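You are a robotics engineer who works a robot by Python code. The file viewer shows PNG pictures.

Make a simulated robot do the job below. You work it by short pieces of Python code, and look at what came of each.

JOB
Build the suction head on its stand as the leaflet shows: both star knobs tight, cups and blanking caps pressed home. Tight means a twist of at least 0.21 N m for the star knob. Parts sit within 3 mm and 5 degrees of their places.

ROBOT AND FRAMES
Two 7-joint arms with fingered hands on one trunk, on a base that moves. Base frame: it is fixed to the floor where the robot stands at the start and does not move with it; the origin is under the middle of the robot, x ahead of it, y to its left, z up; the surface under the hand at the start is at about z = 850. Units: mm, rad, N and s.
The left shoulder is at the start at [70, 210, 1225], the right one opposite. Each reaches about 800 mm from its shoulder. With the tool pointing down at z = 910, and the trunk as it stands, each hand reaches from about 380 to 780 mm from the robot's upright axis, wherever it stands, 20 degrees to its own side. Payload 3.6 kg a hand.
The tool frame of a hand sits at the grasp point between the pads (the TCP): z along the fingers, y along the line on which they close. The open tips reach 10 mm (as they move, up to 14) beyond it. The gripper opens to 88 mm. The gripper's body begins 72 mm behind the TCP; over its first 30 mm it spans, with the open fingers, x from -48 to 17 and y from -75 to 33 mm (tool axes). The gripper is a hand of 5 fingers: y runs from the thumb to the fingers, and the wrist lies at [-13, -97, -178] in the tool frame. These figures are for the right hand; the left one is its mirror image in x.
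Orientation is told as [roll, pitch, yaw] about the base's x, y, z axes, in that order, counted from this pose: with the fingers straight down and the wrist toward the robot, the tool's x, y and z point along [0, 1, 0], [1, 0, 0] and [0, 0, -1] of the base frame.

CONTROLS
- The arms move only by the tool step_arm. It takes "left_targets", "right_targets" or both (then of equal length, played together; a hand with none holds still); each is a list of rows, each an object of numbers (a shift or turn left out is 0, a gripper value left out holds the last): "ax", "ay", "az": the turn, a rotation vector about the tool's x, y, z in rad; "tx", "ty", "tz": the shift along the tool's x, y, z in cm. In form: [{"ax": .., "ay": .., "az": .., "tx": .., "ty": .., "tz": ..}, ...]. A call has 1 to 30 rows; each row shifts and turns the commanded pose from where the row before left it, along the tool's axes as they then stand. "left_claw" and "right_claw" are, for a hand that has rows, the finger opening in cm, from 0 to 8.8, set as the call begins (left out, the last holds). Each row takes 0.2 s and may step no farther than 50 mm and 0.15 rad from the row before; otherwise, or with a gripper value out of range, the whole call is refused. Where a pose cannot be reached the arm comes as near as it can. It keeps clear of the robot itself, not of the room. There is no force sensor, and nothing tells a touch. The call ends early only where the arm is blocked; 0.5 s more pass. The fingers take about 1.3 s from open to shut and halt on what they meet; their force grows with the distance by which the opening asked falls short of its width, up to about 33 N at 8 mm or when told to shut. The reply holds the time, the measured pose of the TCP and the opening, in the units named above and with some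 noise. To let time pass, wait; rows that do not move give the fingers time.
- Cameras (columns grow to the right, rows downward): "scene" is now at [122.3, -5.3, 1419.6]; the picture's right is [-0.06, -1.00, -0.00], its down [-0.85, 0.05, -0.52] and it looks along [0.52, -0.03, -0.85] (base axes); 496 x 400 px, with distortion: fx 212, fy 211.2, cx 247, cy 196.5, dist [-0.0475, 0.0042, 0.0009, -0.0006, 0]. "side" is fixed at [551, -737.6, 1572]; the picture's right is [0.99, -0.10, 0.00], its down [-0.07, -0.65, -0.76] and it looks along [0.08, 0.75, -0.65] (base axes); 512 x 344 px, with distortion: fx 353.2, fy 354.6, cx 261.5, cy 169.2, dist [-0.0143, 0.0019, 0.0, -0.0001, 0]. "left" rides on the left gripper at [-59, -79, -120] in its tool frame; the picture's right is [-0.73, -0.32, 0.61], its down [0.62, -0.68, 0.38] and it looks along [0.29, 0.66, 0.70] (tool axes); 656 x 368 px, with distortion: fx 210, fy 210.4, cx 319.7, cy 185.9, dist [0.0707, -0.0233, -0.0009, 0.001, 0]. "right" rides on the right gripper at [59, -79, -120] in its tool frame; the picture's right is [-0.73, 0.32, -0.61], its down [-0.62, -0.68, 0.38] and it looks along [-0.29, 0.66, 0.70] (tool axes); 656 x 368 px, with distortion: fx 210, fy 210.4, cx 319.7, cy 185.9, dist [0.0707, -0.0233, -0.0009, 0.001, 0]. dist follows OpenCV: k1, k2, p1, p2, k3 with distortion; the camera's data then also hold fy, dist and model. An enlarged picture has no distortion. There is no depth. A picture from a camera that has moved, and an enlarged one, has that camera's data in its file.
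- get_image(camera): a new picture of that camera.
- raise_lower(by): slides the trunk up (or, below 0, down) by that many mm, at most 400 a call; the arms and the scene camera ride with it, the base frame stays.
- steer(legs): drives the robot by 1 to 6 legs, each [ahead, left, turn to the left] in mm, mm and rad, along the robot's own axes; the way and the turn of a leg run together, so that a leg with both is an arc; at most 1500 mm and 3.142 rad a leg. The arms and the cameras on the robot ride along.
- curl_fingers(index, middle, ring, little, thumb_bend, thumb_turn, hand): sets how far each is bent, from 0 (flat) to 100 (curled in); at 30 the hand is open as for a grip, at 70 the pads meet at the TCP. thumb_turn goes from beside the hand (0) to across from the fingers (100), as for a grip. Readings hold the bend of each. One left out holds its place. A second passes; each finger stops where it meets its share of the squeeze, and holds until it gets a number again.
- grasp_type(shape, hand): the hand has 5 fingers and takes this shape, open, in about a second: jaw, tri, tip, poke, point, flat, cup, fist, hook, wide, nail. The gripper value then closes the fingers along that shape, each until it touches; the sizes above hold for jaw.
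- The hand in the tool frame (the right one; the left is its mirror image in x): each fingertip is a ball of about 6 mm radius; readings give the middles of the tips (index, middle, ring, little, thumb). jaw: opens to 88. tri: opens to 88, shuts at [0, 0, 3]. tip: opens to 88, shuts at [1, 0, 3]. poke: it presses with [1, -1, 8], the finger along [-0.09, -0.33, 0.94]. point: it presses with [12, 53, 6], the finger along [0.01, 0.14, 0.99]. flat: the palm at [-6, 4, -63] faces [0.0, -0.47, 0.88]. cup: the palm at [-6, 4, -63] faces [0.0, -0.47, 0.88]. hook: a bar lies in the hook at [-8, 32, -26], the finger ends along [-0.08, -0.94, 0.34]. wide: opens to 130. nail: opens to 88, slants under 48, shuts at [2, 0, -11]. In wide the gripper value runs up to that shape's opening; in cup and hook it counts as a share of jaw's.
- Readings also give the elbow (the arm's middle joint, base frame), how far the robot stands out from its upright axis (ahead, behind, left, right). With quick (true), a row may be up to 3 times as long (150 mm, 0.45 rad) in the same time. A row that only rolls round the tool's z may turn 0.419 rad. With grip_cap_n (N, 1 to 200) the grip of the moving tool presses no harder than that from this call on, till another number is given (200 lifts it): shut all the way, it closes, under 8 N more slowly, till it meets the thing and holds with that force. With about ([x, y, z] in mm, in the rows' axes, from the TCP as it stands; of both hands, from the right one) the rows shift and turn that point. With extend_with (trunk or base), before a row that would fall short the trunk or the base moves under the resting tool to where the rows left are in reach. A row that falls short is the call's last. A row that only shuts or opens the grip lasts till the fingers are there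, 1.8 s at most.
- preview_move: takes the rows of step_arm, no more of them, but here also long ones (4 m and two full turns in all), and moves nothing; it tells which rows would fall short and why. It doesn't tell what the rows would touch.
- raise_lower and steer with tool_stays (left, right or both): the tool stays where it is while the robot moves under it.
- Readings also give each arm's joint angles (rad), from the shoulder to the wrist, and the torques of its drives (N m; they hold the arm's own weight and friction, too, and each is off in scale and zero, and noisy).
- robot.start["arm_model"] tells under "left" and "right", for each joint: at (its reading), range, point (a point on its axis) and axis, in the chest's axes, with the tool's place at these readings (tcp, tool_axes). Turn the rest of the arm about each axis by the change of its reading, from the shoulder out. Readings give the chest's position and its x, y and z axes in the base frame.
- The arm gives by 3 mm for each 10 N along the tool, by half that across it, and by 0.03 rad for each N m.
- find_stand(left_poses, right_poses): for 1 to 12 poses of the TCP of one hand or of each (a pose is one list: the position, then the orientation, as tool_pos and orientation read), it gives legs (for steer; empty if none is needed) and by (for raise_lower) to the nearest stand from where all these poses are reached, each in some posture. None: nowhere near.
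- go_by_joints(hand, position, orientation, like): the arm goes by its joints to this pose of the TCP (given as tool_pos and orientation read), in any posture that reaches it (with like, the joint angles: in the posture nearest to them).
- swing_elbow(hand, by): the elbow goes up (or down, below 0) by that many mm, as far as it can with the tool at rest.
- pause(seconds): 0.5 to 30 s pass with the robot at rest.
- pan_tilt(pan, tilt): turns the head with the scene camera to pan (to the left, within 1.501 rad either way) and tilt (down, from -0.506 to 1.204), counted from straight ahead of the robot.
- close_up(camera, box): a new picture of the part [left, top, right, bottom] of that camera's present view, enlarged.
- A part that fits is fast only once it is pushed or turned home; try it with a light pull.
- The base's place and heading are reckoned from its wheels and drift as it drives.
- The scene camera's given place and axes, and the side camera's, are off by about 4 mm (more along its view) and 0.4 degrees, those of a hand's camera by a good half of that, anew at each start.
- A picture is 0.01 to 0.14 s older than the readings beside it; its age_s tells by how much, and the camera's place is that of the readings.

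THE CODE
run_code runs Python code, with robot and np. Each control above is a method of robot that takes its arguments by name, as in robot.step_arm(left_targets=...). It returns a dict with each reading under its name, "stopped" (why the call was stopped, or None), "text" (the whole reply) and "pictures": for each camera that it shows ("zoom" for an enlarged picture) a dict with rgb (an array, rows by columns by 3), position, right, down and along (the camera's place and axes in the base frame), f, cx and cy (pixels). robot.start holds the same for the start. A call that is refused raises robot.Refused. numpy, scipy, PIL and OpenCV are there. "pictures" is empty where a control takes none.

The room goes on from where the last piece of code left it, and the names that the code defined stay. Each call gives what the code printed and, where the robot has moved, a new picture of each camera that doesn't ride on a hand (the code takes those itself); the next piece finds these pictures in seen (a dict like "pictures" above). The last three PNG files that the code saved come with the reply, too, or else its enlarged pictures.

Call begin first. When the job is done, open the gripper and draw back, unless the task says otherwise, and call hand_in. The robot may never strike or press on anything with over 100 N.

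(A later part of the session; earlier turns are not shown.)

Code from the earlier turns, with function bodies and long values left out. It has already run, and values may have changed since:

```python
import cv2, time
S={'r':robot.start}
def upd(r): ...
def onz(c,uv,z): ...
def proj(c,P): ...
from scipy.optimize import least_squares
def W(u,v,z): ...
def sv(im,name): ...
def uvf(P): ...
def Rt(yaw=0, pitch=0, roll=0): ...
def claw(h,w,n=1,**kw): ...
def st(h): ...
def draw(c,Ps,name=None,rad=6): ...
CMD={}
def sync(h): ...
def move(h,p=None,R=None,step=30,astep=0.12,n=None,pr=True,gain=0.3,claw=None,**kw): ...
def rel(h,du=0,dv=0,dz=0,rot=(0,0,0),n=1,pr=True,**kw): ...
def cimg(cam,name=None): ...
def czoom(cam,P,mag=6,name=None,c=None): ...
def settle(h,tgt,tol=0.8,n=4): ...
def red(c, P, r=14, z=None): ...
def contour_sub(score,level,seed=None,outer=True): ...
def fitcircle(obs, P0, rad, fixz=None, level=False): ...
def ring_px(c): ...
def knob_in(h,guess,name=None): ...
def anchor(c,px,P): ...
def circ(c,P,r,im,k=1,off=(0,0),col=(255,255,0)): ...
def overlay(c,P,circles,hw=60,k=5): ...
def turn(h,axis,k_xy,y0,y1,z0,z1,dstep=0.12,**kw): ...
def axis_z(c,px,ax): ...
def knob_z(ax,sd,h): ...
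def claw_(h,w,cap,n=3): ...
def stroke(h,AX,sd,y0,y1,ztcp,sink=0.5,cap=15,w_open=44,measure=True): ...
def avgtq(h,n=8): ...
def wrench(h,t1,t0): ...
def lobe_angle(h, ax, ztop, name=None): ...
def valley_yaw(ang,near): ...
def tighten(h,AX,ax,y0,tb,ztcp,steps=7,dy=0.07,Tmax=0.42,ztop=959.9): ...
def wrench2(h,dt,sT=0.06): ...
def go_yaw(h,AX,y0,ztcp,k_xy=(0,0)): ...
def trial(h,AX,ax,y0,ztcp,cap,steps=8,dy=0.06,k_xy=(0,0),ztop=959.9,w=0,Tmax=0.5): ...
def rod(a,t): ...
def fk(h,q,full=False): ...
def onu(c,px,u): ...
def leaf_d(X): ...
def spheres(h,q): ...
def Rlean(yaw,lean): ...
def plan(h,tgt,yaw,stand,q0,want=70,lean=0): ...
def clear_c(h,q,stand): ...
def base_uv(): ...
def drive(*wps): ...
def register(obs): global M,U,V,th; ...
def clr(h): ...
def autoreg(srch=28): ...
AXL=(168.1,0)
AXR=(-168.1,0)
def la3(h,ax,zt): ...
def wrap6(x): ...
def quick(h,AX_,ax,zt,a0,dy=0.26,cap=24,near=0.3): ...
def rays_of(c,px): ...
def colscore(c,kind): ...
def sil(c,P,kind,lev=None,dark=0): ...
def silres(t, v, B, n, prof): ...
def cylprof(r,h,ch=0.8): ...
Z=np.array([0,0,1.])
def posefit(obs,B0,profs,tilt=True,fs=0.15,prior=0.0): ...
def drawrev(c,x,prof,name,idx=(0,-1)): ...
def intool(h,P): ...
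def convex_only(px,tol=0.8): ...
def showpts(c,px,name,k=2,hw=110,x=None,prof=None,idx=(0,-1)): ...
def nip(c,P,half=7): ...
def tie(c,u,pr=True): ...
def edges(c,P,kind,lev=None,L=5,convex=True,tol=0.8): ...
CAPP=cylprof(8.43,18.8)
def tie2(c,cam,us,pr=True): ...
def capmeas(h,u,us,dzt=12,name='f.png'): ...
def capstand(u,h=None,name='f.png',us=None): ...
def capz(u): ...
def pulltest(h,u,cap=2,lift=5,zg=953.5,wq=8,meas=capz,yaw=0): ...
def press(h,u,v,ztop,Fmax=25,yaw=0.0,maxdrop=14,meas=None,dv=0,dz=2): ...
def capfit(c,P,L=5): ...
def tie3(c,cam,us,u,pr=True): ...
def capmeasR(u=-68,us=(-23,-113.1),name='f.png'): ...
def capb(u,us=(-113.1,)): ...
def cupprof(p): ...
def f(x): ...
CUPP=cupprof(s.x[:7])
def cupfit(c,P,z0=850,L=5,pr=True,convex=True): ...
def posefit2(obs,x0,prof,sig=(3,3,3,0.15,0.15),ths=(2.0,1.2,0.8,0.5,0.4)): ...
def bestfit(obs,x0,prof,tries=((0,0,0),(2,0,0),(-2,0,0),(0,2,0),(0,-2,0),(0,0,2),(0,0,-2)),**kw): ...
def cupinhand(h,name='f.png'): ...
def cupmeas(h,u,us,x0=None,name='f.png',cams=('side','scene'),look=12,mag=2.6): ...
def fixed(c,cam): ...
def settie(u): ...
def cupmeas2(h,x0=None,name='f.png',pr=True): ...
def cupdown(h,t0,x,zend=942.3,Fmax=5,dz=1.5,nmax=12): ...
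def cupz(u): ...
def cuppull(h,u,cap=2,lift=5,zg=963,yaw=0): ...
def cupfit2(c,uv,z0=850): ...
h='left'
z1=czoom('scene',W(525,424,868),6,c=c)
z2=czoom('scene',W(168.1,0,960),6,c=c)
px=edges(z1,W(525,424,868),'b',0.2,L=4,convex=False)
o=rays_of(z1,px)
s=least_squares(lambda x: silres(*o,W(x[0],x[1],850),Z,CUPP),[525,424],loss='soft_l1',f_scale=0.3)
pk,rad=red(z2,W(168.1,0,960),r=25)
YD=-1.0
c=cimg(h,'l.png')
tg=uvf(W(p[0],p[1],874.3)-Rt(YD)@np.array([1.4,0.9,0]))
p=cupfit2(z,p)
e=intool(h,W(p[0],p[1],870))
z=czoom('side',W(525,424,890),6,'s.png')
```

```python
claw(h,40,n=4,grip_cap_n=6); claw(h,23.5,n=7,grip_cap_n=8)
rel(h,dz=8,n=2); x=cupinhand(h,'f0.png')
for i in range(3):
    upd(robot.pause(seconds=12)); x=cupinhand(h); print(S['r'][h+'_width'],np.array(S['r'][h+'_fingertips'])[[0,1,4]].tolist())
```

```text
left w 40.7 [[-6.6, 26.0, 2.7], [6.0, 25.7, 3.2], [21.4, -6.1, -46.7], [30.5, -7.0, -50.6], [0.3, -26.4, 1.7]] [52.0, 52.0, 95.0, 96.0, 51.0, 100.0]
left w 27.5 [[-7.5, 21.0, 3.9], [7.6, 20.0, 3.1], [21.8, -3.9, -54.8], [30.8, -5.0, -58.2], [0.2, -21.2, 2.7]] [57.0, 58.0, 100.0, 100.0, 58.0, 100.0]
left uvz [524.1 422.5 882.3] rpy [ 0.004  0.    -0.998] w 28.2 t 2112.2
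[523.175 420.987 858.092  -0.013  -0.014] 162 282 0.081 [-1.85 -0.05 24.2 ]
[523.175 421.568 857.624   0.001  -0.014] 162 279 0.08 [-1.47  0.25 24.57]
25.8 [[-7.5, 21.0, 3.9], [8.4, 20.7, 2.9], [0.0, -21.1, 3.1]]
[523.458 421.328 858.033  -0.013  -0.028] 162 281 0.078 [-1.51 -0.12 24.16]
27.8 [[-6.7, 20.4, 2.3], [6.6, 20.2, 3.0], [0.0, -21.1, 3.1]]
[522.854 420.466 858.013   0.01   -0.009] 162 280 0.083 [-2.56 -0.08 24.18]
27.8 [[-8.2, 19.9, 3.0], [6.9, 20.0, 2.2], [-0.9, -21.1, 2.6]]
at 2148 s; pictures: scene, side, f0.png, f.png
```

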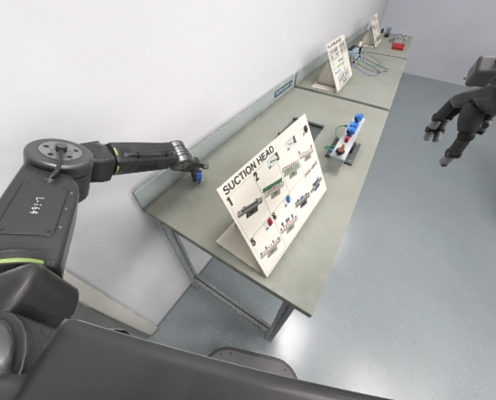

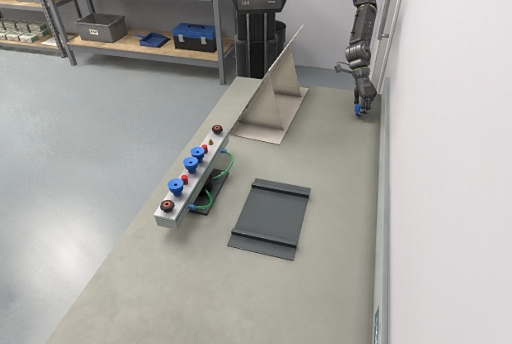

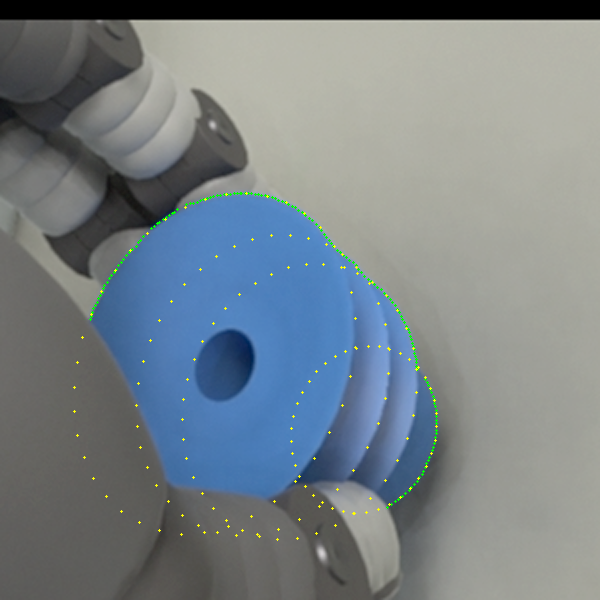

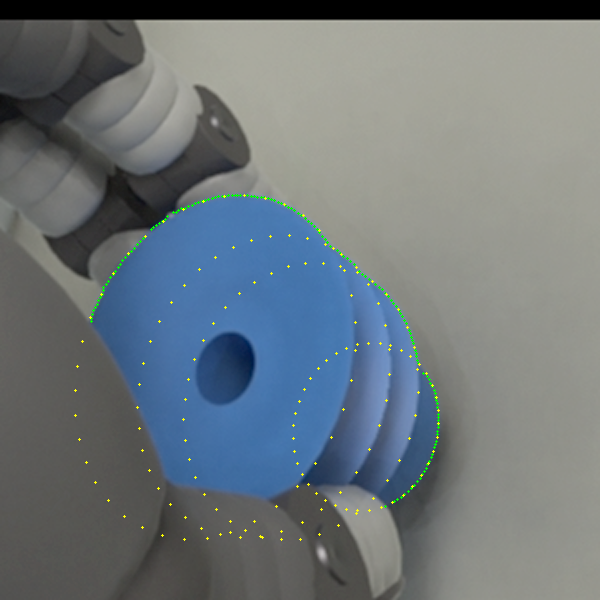

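```python
sync(h); okk=True
for P_,y_ in (((525,420,950),YD),((527,412,1010),YD),((535,378,1120),YD),((570,318,1230),YD),((635,215,1295),-1.2)):
    okk=move(h,W(*P_),Rt(y_),step=22); 
    if not okk: break
clr(h); x=cupinhand(h,'f0.png')
if okk and 22<S['r'][h+'_width']<33:
    drive((1030,-520,-0.6),(1030,-520,0),(0,-520,0),(0,-490,0)); upd(robot.pan_tilt(pan=0,tilt=0.9)); st('left'); st('right'); x=cupinhand(h)
```

```text
left uvz [525.7 419.6 951.8] rpy [-0.006  0.    -0.998] w 28.3 t 2149.5
left uvz [ 526.6  412.3 1011.3] rpy [-0.006  0.002 -0.996] w 28.3 t 2150.5
left uvz [ 535.3  377.1 1119. ] rpy [-0.002 -0.001 -1.005] w 28.3 t 2152.2
left uvz [ 570.9  318.7 1230.3] rpy [-0.004 -0.001 -1.005] w 28.2 t 2153.9
left uvz [ 635.2  213.1 1295.7] rpy [ 0.008  0.003 -1.199] w 28.2 t 2155.8
  clearance 81 5 elbow [ 980.  333. 1424.] [2.595, 0.761, -2.033, 1.861, 1.777, -1.319, 1.011]
[ 634.138  212.47  1271.417    0.002   -0.009] 167 282 0.082 [-1.13  0.81 24.27]
base [  -1.814 -486.418    0.004] chest z 1225.4
left uvz [ 167.8   -0.4 1296. ] rpy [ 0.    -0.001  0.006] w 29.3 t 2171.3
right uvz [-231.5  -26.5 1250.4] rpy [-0.002  0.001 -0.101] w 55.6 t 2171.3
[ 166.933    0.245 1271.826   -0.008    0.012] 167 285 0.065 [-0.83  0.6  24.17]
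at 2171 s; pictures: scene, side, f0.png, f.png
```

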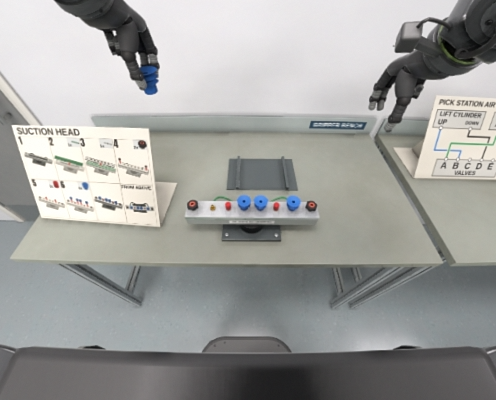

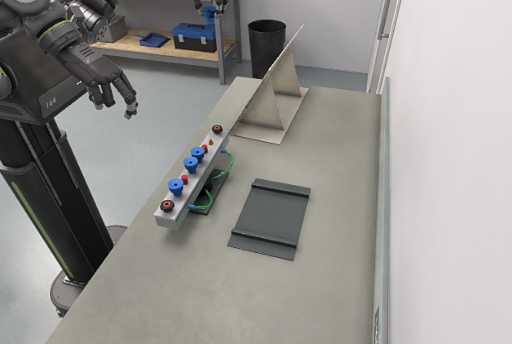

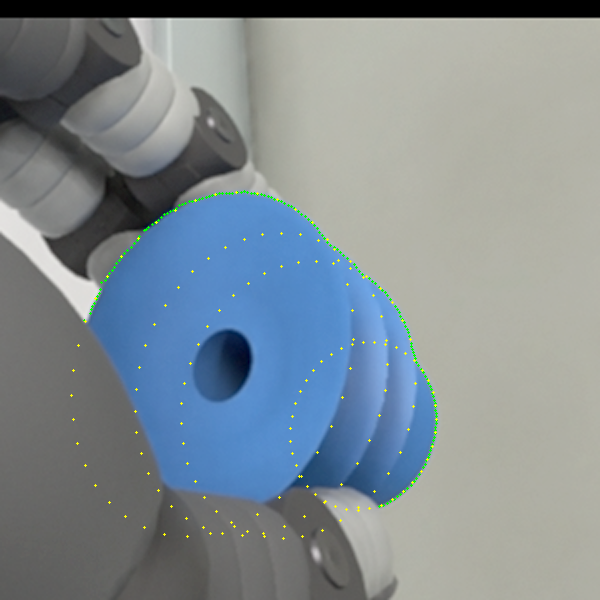

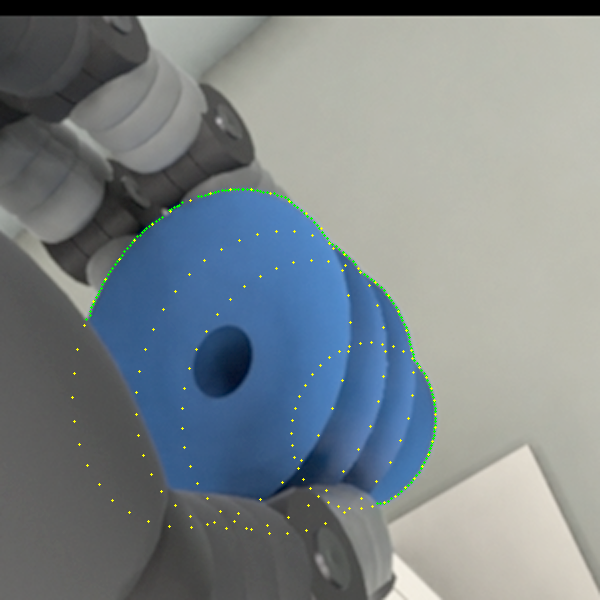

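```python
autoreg(); print(base_uv()); settie(113.1)
sync(h); move(h,W(115,-1,1100),Rt(0)); move(h,W(115,-1,1025),Rt(0),pr=False); move(h,W(115,-1,998),Rt(0),n=4,pr=False); settle(h,[115,-1,998],tol=1.0)
settie(113.1)
x=cupmeas2(h,x0=np.r_[113.5,0,974,0,0])
```

```text
reg LN -12.38 -7.05 q 0.97
reg RN -12.22 -7.28 q 0.98
shift [-11.4  -8.7] 0.0015 res [ 0.   0.1 -0.  -0.1]
reg LN -0.18 -0.1 q 0.96
reg RN 0.05 0.01 q 0.97
shift [-0.1 -0. ] -0.0008 res [ 0.   0.1 -0.  -0.1]
[  10.125 -479.176    0.004]
side [ 1.  -1.1  0. ] 102
scene [-0.4  0.9  0. ] 131
left uvz [ 115.6   -1.1 1100. ] rpy [ 0.004  0.003 -0.001] w 29.2 t 2173.9
left uvz [114.7  -0.7 998.9] rpy [-0.002 -0.006 -0.001] w 28.5 t 2176.3
side [ 0.9 -1.1  0. ] 87
scene [-0.4  0.8  0. ] 103
cup  [113.981   0.175 974.044  -0.011   0.004] [151, 105] 0.106 [-0.66  0.75 24.86]
at 2176 s; pictures: scene, side, f.png
```

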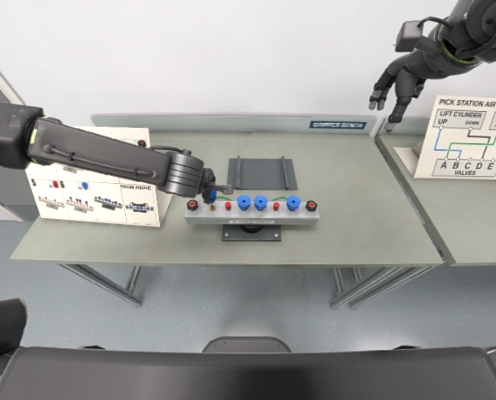

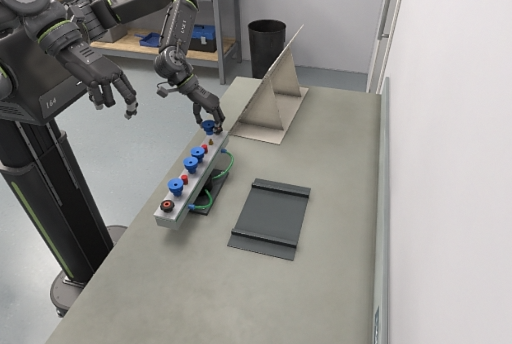

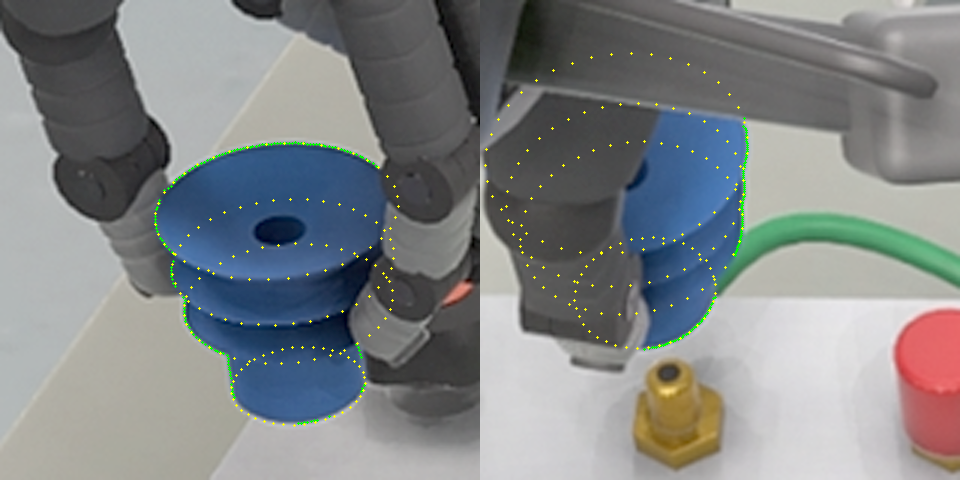

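```python
rel(h,du=-0.9,dv=-0.2,dz=-16.5,n=5); x=cupmeas2(h,x0=np.r_[113.1,0,957.5,0,0],name='f0.png')
rel(h,du=0.7*(113.1-x[0]),dv=-0.7*x[1],dz=-(x[2]-954.7),n=3); x=cupmeas2(h,x0=np.r_[113.1,0,954.7,0,0],name='f0.png')
if np.hypot(x[0]-113.1,x[1])<1.5:
    t0=avgtq(h,4)[0]; x=cupdown(h,t0,x,zend=943.0,nmax=10)
```

```text
left uvz [113.4  -0.3 979.9] rpy [-0.002 -0.006 -0.001] w 27.8 t 2177.6
cup  [113.848   0.833 956.738  -0.006   0.003] [179, 105] 0.117 [ 0.54  0.97 23.17]
left uvz [113.   -1.2 979.1] rpy [-0.002 -0.006 -0.001] w 27.8 t 2178.5
cup  [112.968  -0.527 954.567  -0.012   0.008] [169, 104] 0.123 [ 0.04  0.53 24.54]
   [113.7  -1.3 978.3] F [ 0.6 -2.3  2.6] w 27.4 cup [112.71  -0.19 953.79  -0.01   0.  ]
   [113.1  -1.8 977.2] F [ 0.1 -0.9  0.9] w 27.4 cup [112.07  -0.09 952.48  -0.01   0.01]
   [113.5  -1.  975.1] F [-0.   0.7 -0.4] w 23.1 cup [112.86  -0.22 950.88  -0.05   0.02]
   [114.3  -1.2 973.8] F [-0.   0.6  0. ] w 21.9 cup [113.15  -0.2  948.91  -0.09   0.  ]
   [112.9  -1.4 971.1] F [ 0.4 -0.1  0.9] w 21.9 cup [113.38  -0.3  946.62  -0.12   0.01]
   [112.6  -0.4 971.4] F [ 0.3 -1.4  1.2] w 21.9 cup [113.34   0.05 946.02  -0.09  -0.01]
   [113.1  -1.9 970.4] F [ 0.3 -0.2  1.5] w 21.9 cup [113.25  -0.01 945.02  -0.09  -0.02]
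   [113.6  -2.5 968.6] F [0.3 0.6 2.2] w 21.9 cup [113.31   0.19 944.82  -0.1   -0.05]
   [113.9  -1.5 967. ] F [0.1 0.6 1.4] w 21.9 cup [113.44   0.12 943.43  -0.09  -0.05]
   [112.3  -2.5 965.7] F [ 0.9 -0.6  1.8] w 21.9 cup [113.51   0.49 943.21  -0.09  -0.08]
at 2189 s; pictures: scene, side, f0.png, f.png
```

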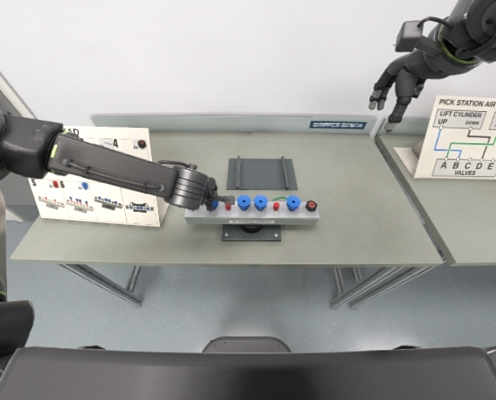

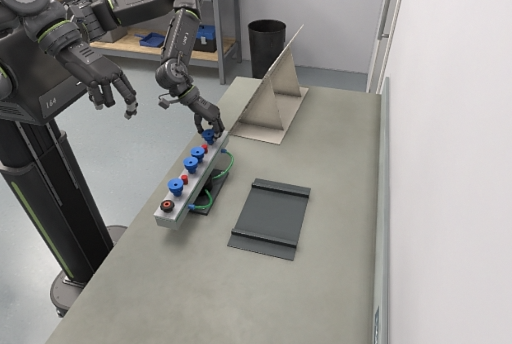

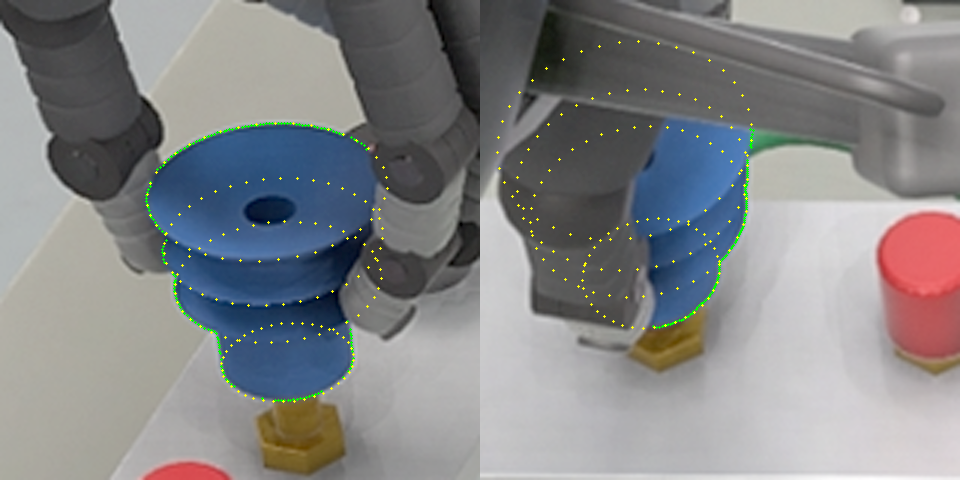

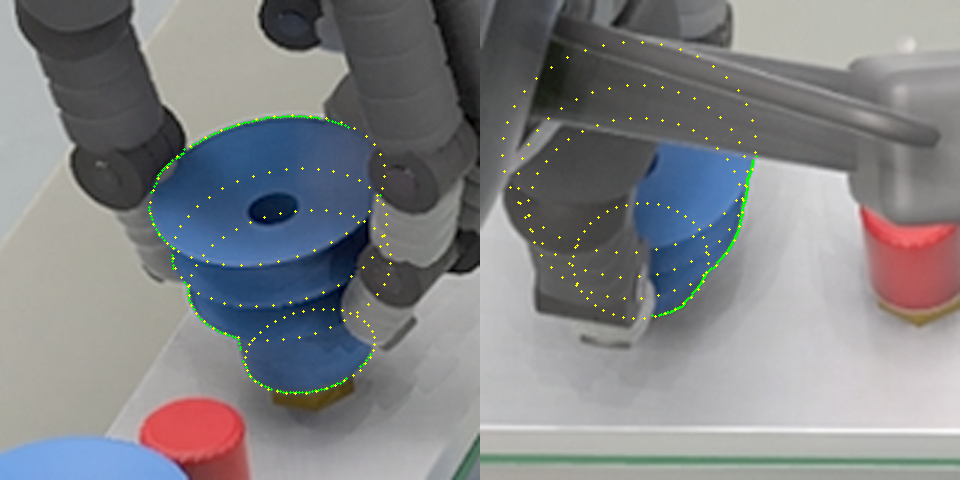

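```python
claw(h,54,n=6,grip_cap_n=8); sync(h); rel(h,dz=25,n=4); rel(h,dz=35,n=2); x=cupmeas2(h,x0=np.r_[113.1,0,942.2,0,0],name='f0.png')
if np.hypot(x[3],x[4])<0.04 and x[2]<943:
    upd(robot.grasp_type(shape='poke',hand=h)); upd(robot.pause(seconds=1.0))
    F=press(h,113.1,0.5,977,Fmax=24,meas=cupz,maxdrop=16)
    z=czoom('side',W(113,0,965),6,'s.png')
    rel(h,dz=16,n=4); rel(h,dz=30,n=2); sync(h)
    upd(robot.grasp_type(shape='tri',hand=h)); claw_(h,54,8,n=5)
    cuppull(h,113.1)
```

```text
left w 56.7 [[-7.0, 33.5, 3.4], [6.9, 34.3, 4.8], [20.9, -4.9, -45.7], [31.3, -5.8, -52.0], [-0.1, -31.8, 3.2]] [45.0, 46.0, 95.0, 96.0, 44.0, 100.0]
left uvz [113.   -2.9 988.1] rpy [-0.002 -0.006 -0.001] w 56.7 t 2192.1
left uvz [ 112.8   -2.2 1024.3] rpy [-0.002 -0.006 -0.001] w 56.7 t 2193.1
cup  [113.295   0.466 942.213  -0.006   0.004] [231, 181] 0.111 [ 0.69  2.18 82.1 ]
left uvz [114.5  -0.1 990.5] rpy [-0.002  0.004  0.   ] w 0.0 t 2197.6
  cmd -2.0 tcp [115.7   0.1 989.6] tip [114.2   0.6 986.5] F [ 0.5 -1.8  1.7] [113.45   0.46 942.19  -0.01   0.  ]
  cmd -4.0 tcp [115.6  -0.3 986.8] tip [114.1   0.2 983.7] F [-0.1 -0.4  1.5] [113.48   0.43 941.99  -0.    -0.  ]
  cmd -6.0 tcp [115.1   0.7 985.9] tip [112.9   0.6 983.3] F [0.3 0.9 2.7] [113.42   0.1  942.06  -0.01  -0.  ]
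  cmd -8.0 tcp [115.2   1.  986.5] tip [113.1   0.3 984.7] F [-0.6  4.5  4.4] [113.3    0.07 942.23  -0.01   0.  ]
  cmd -10.0 tcp [115.3   1.2 986.3] tip [113.2   0.5 984.5] F [-0.5  4.3  6.5] [113.27   0.07 942.24  -0.01   0.  ]
  cmd -12.0 tcp [115.2   1.3 986.5] tip [113.1   0.6 984.7] F [ 0.1  5.  10.7] [113.28   0.05 942.23  -0.01   0.  ]
  cmd -14.0 tcp [115.3   1.5 986.1] tip [113.8  -0.5 984.3] F [ 0.   8.2 11.8] [113.36   0.13 942.28  -0.01   0.  ]
  cmd -16.0 tcp [115.2   1.2 986.2] tip [113.3   0.1 985. ] F [ 2.   8.7 14.9] [113.27   0.08 942.26  -0.01   0.  ]
  cmd -18.0 tcp [115.2   1.  986.3] tip [113.3  -0.1 985.1] F [ 0.6  9.7 19.9] [113.32   0.12 942.29  -0.01   0.  ]
  cmd -20.0 tcp [115.1   0.7 986.3] tip [113.2  -0.3 985.1] F [ 1.3 10.3 24.6] [113.37   0.08 942.22  -0.01   0.  ]
left uvz [114.4  -1.1 987.5] rpy [-0.001  0.004  0.   ] w 0.0 t 2209.0
left uvz [ 111.7   -0.1 1017.5] rpy [-0.002  0.007  0.   ] w 0.0 t 2210.0
left uvz [113.9  -0.5 962.8] rpy [ 0.    -0.001  0.001] w 55.6 t 2215.5
before [113.11   0.32 942.43  -0.01   0.  ]
gripped 28.8 [113.03   0.12 942.41  -0.01   0.  ] [[-7.3, 21.8, 4.2], [6.6, 21.4, 2.7], [-0.2, -20.5, 2.9]]
   [113.6  -1.5 964.7] [ 0.   0.4 -2. ] 28.7 [113.06   0.07 942.38  -0.01   0.01]
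   [115.   -0.5 965.9] [-0.5 -0.2 -0.9] 28.8 [113.13   0.24 942.39  -0.01   0.  ]
   [114.6   0.2 968. ] [-0.6  1.6 -2.3] 28.8 [113.     0.24 942.44  -0.     0.  ]
   [114.5  -1.  966.9] [-0.4  1.  -2.5] 28.8 [113.05   0.3  942.44  -0.    -0.  ]
   [115.2  -1.1 969.1] [-1.   0.6 -2.1] 28.8 [112.97   0.25 942.45  -0.     0.  ]
after [113.03   0.3  942.44  -0.     0.  ]
at 2228 s; pictures: scene, side, f0.png, s.png, f.png
```

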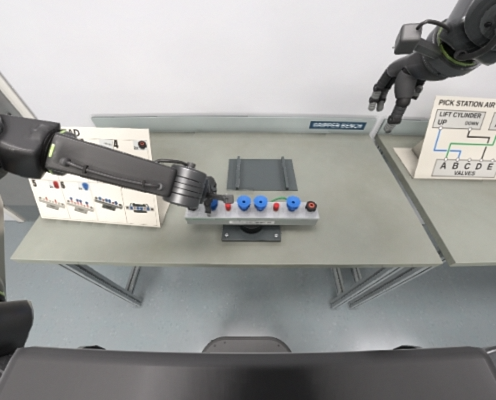

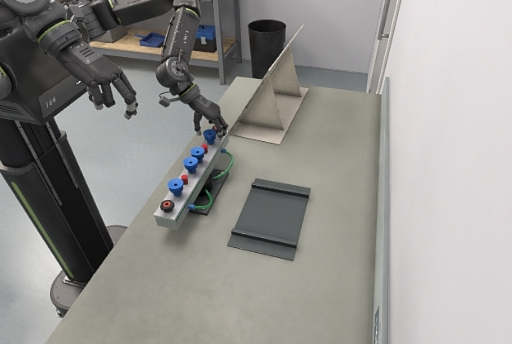

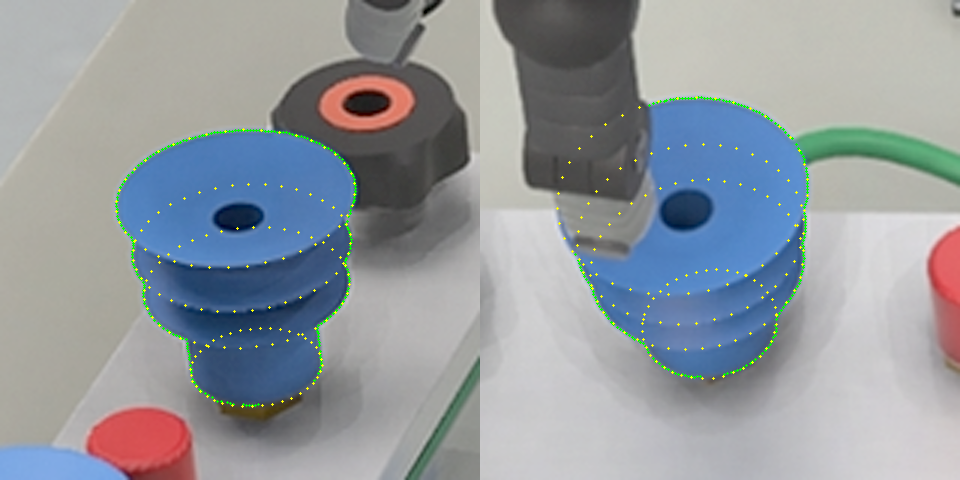

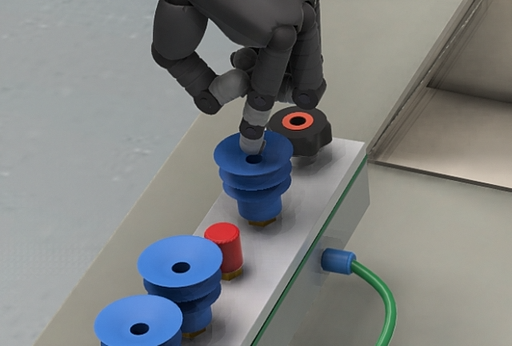

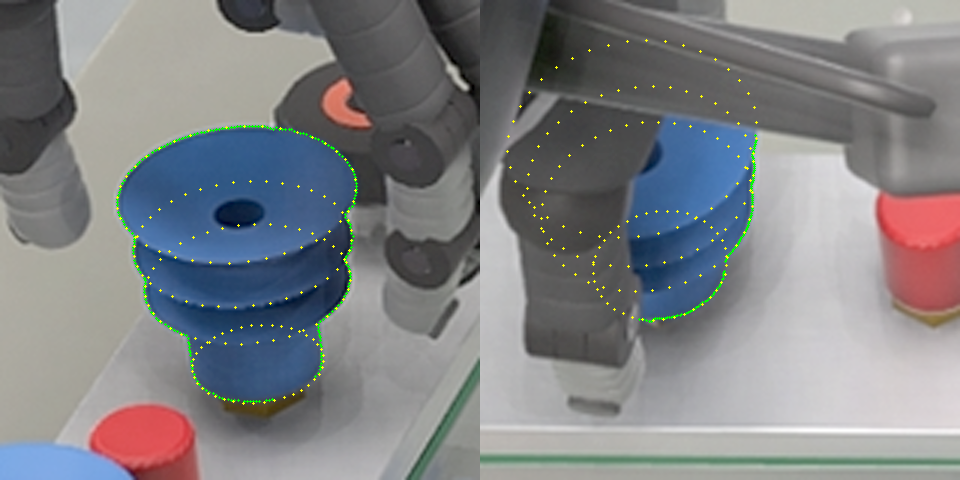

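```python
sync(h); rel(h,dz=55,n=4); move(h,W(150,10,1120),Rt(0),pr=False); move(h,W(190,0,1260),Rt(0))
claw_('left',80,30); claw_('right',80,30)
for u in (113.1,23,-23,-113.1): print('cup',u,cupmeas2(h,x0=np.r_[u,0,942.2,0,0],pr=False).round(3))
for u in (68,-68):
    zz=[fixed(czoom(cam,W(u,0,952),6),cam) for cam in ('side','scene')]; ob=[rays_of(z,edges(z,W(u,0,955),'r',0.22,L=4,convex=False)) for z in zz]
    x,k,e=bestfit(ob,np.r_[u,0,941.6,0,0],CAPP); print('cap',u,x.round(3),k.sum())
for ax,sd in ((AXL,'L'),(AXR,'R')): print('knob',sd,knob_z(ax,sd,'side'))
z=czoom('scene',W(0,0,950),3.2); sv(cv2.resize(z['rgb'],None,fx=2,fy=2,interpolation=cv2.INTER_CUBIC),'a.png')
z=czoom('side',W(-20,0,945),2.8); sv(cv2.resize(z['rgb'],None,fx=2,fy=2,interpolation=cv2.INTER_CUBIC),'b.png')
z=robot.close_up(camera='scene',box=[82,168,165,235])['pictures']['zoom']; sv(cv2.resize(z['rgb'],None,fx=2,fy=2,interpolation=cv2.INTER_CUBIC),'c.png')
```

```text
left uvz [ 113.9   -0.4 1025.2] rpy [ 0.    -0.001  0.001] w 58.3 t 2228.8
left uvz [ 188.1   -1.1 1260.8] rpy [ 0.005  0.    -0.002] w 58.3 t 2231.6
cup 113.1 [113.306   0.059 942.213  -0.008   0.004]
cup 23 [ 22.969  -0.323 942.315  -0.005  -0.   ]
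cup -23 [-23.122  -0.426 942.32   -0.004  -0.005]
cup -113.1 [-112.803   -0.798  942.427   -0.018    0.014]
cap 68 [ 67.833  -0.24  941.742   0.014   0.005] 490
cap -68 [-67.303  -1.128 941.733  -0.071   0.044] 544
knob L {'scene': (960.52, 0.1), 'side': (960.07, 0.04)}
knob R {'scene': (959.9, 0.44), 'side': (960.61, 0.16)}
at 2234 s; pictures: scene, side, a.png, b.png, c.png
```

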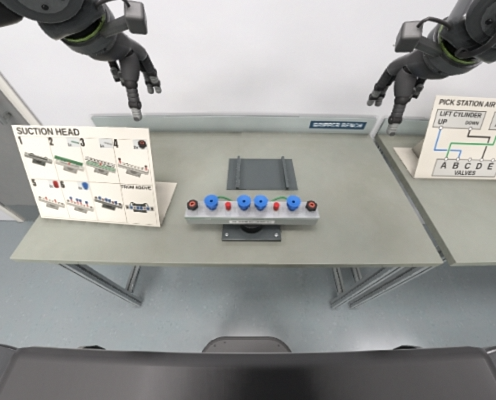

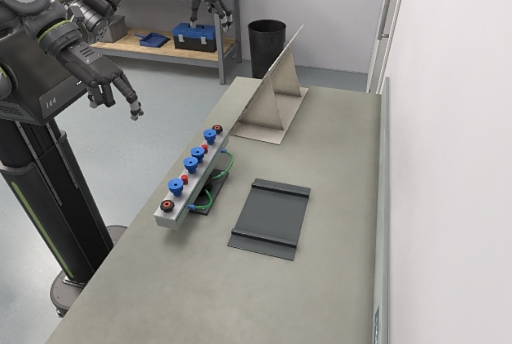

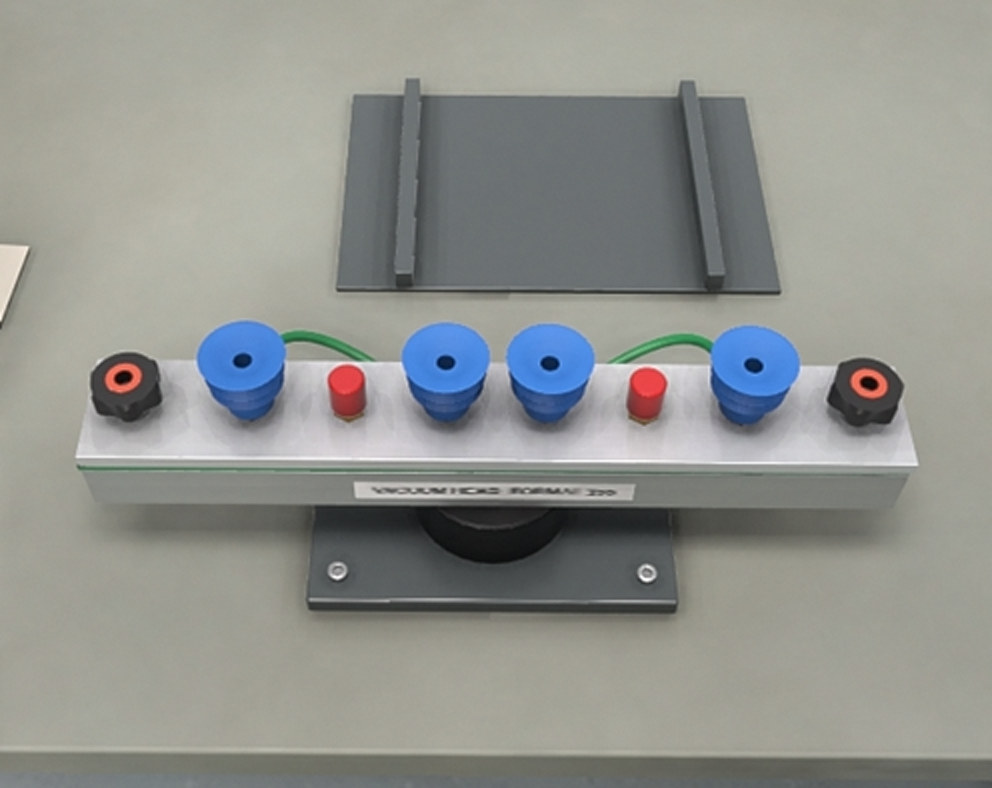

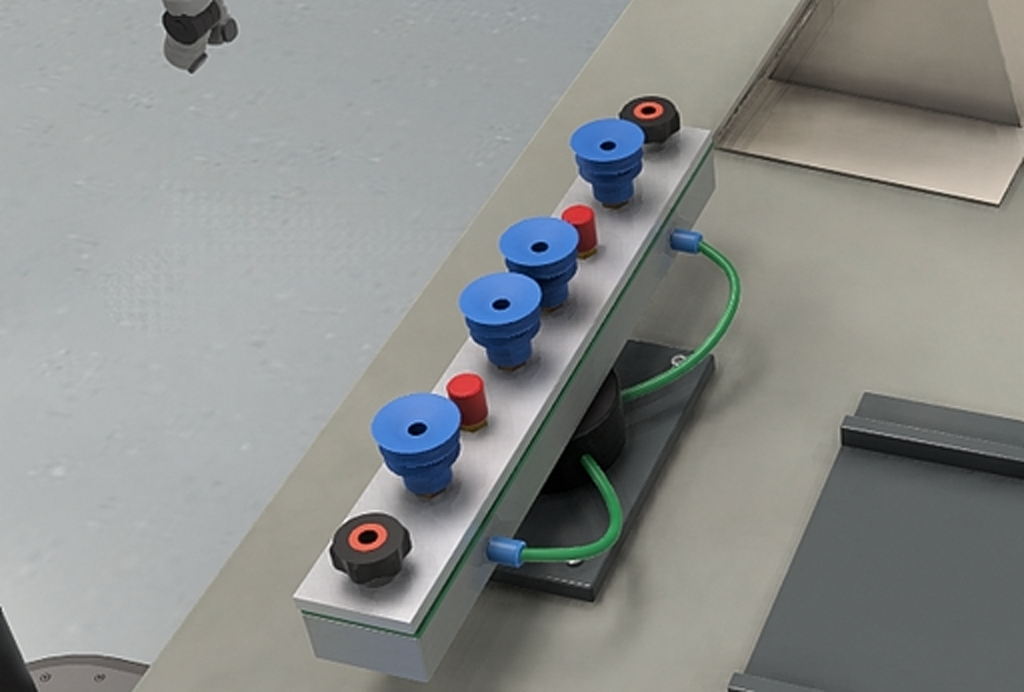

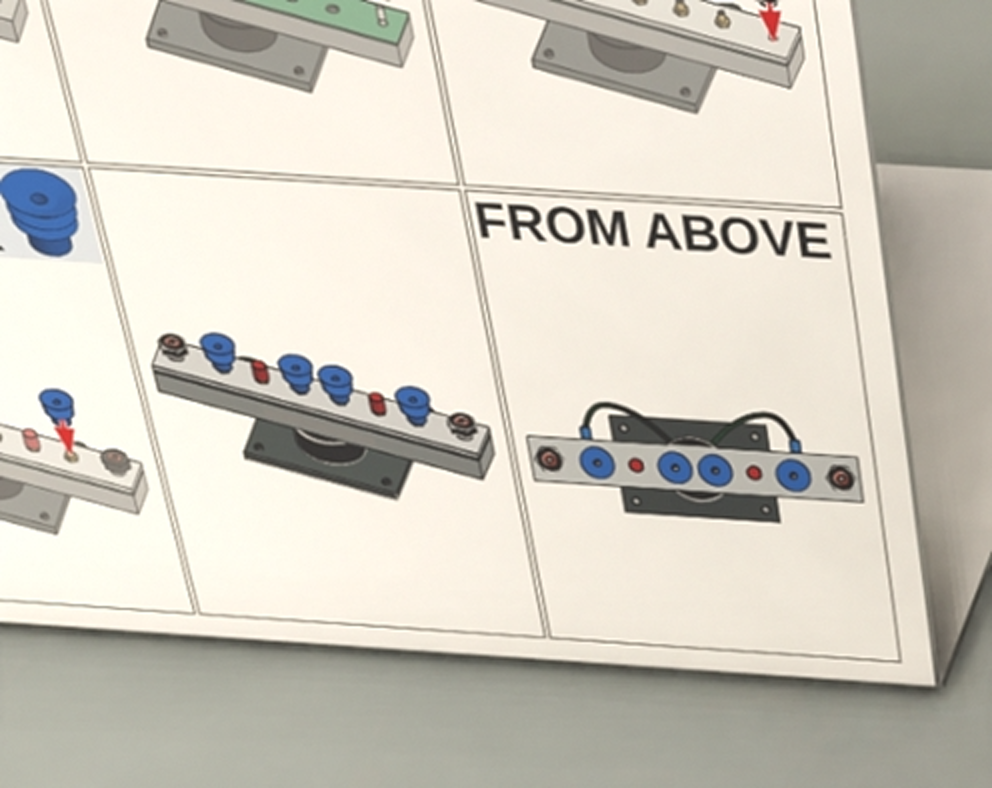

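```python
h='right'; sync(h); move(h,W(-110,10,1120),Rt(0),pr=False); move(h,W(-85,35,1050),Rt(0))
u=-68; zz=[fixed(czoom(cam,W(u,0,952),6),cam) for cam in ('side','scene')]+[czoom(h,W(u,0,952),6)]; ims=[]
for z,kq in zip(zz,(5,5,3)):
    px=edges(z,W(u,0,955),'r',0.24,L=4); o=rays_of(z,px)
    s=least_squares(lambda x: silres(*o,W(x[0],x[1],941.6),Z,CAPP),[u,0],loss='cauchy',f_scale=0.15); print('upright fit',s.x.round(2),'median miss',np.median(np.abs(s.fun)).round(3))
    ims.append(showpts(z,px,None,k=kq,hw=240//kq,x=np.r_[s.x,941.6,0,0],prof=CAPP))
sv(np.hstack(ims),'f.png')
move(h,W(-150,10,1150),Rt(-0.05),pr=False); move(h,W(-230,-10,1250),Rt(-0.1))
```

```text
right uvz [ -83.9   34.5 1052.1] rpy [-0.002  0.004 -0.001] w 79.8 t 2237.5
upright fit [-67.86  -0.65] median miss 0.079
upright fit [-68.63  -0.82] median miss 0.102
upright fit [-69.54  -0.76] median miss 0.089
right uvz [-230.1  -12.5 1248.2] rpy [ 0.001 -0.003 -0.106] w 79.8 t 2241.3
at 2241 s; pictures: scene, side, f.png
```

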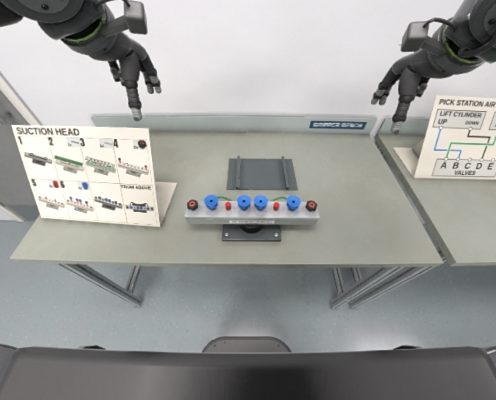

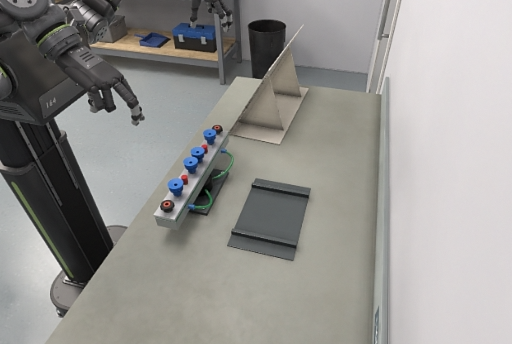

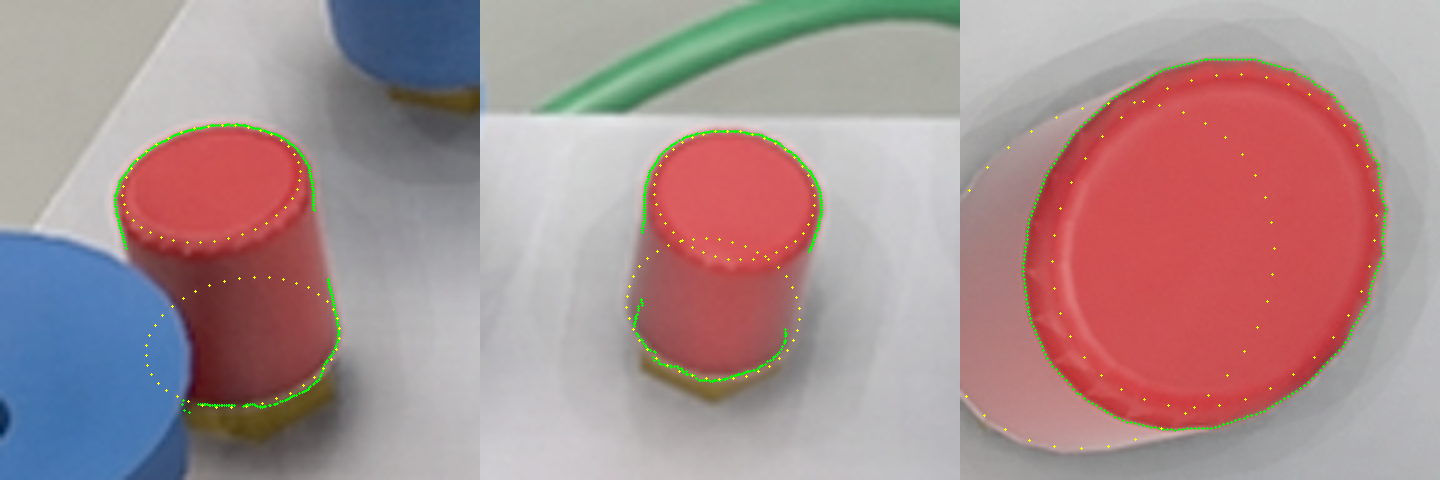

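Request:
hand_in()

```text
Handed in.
```

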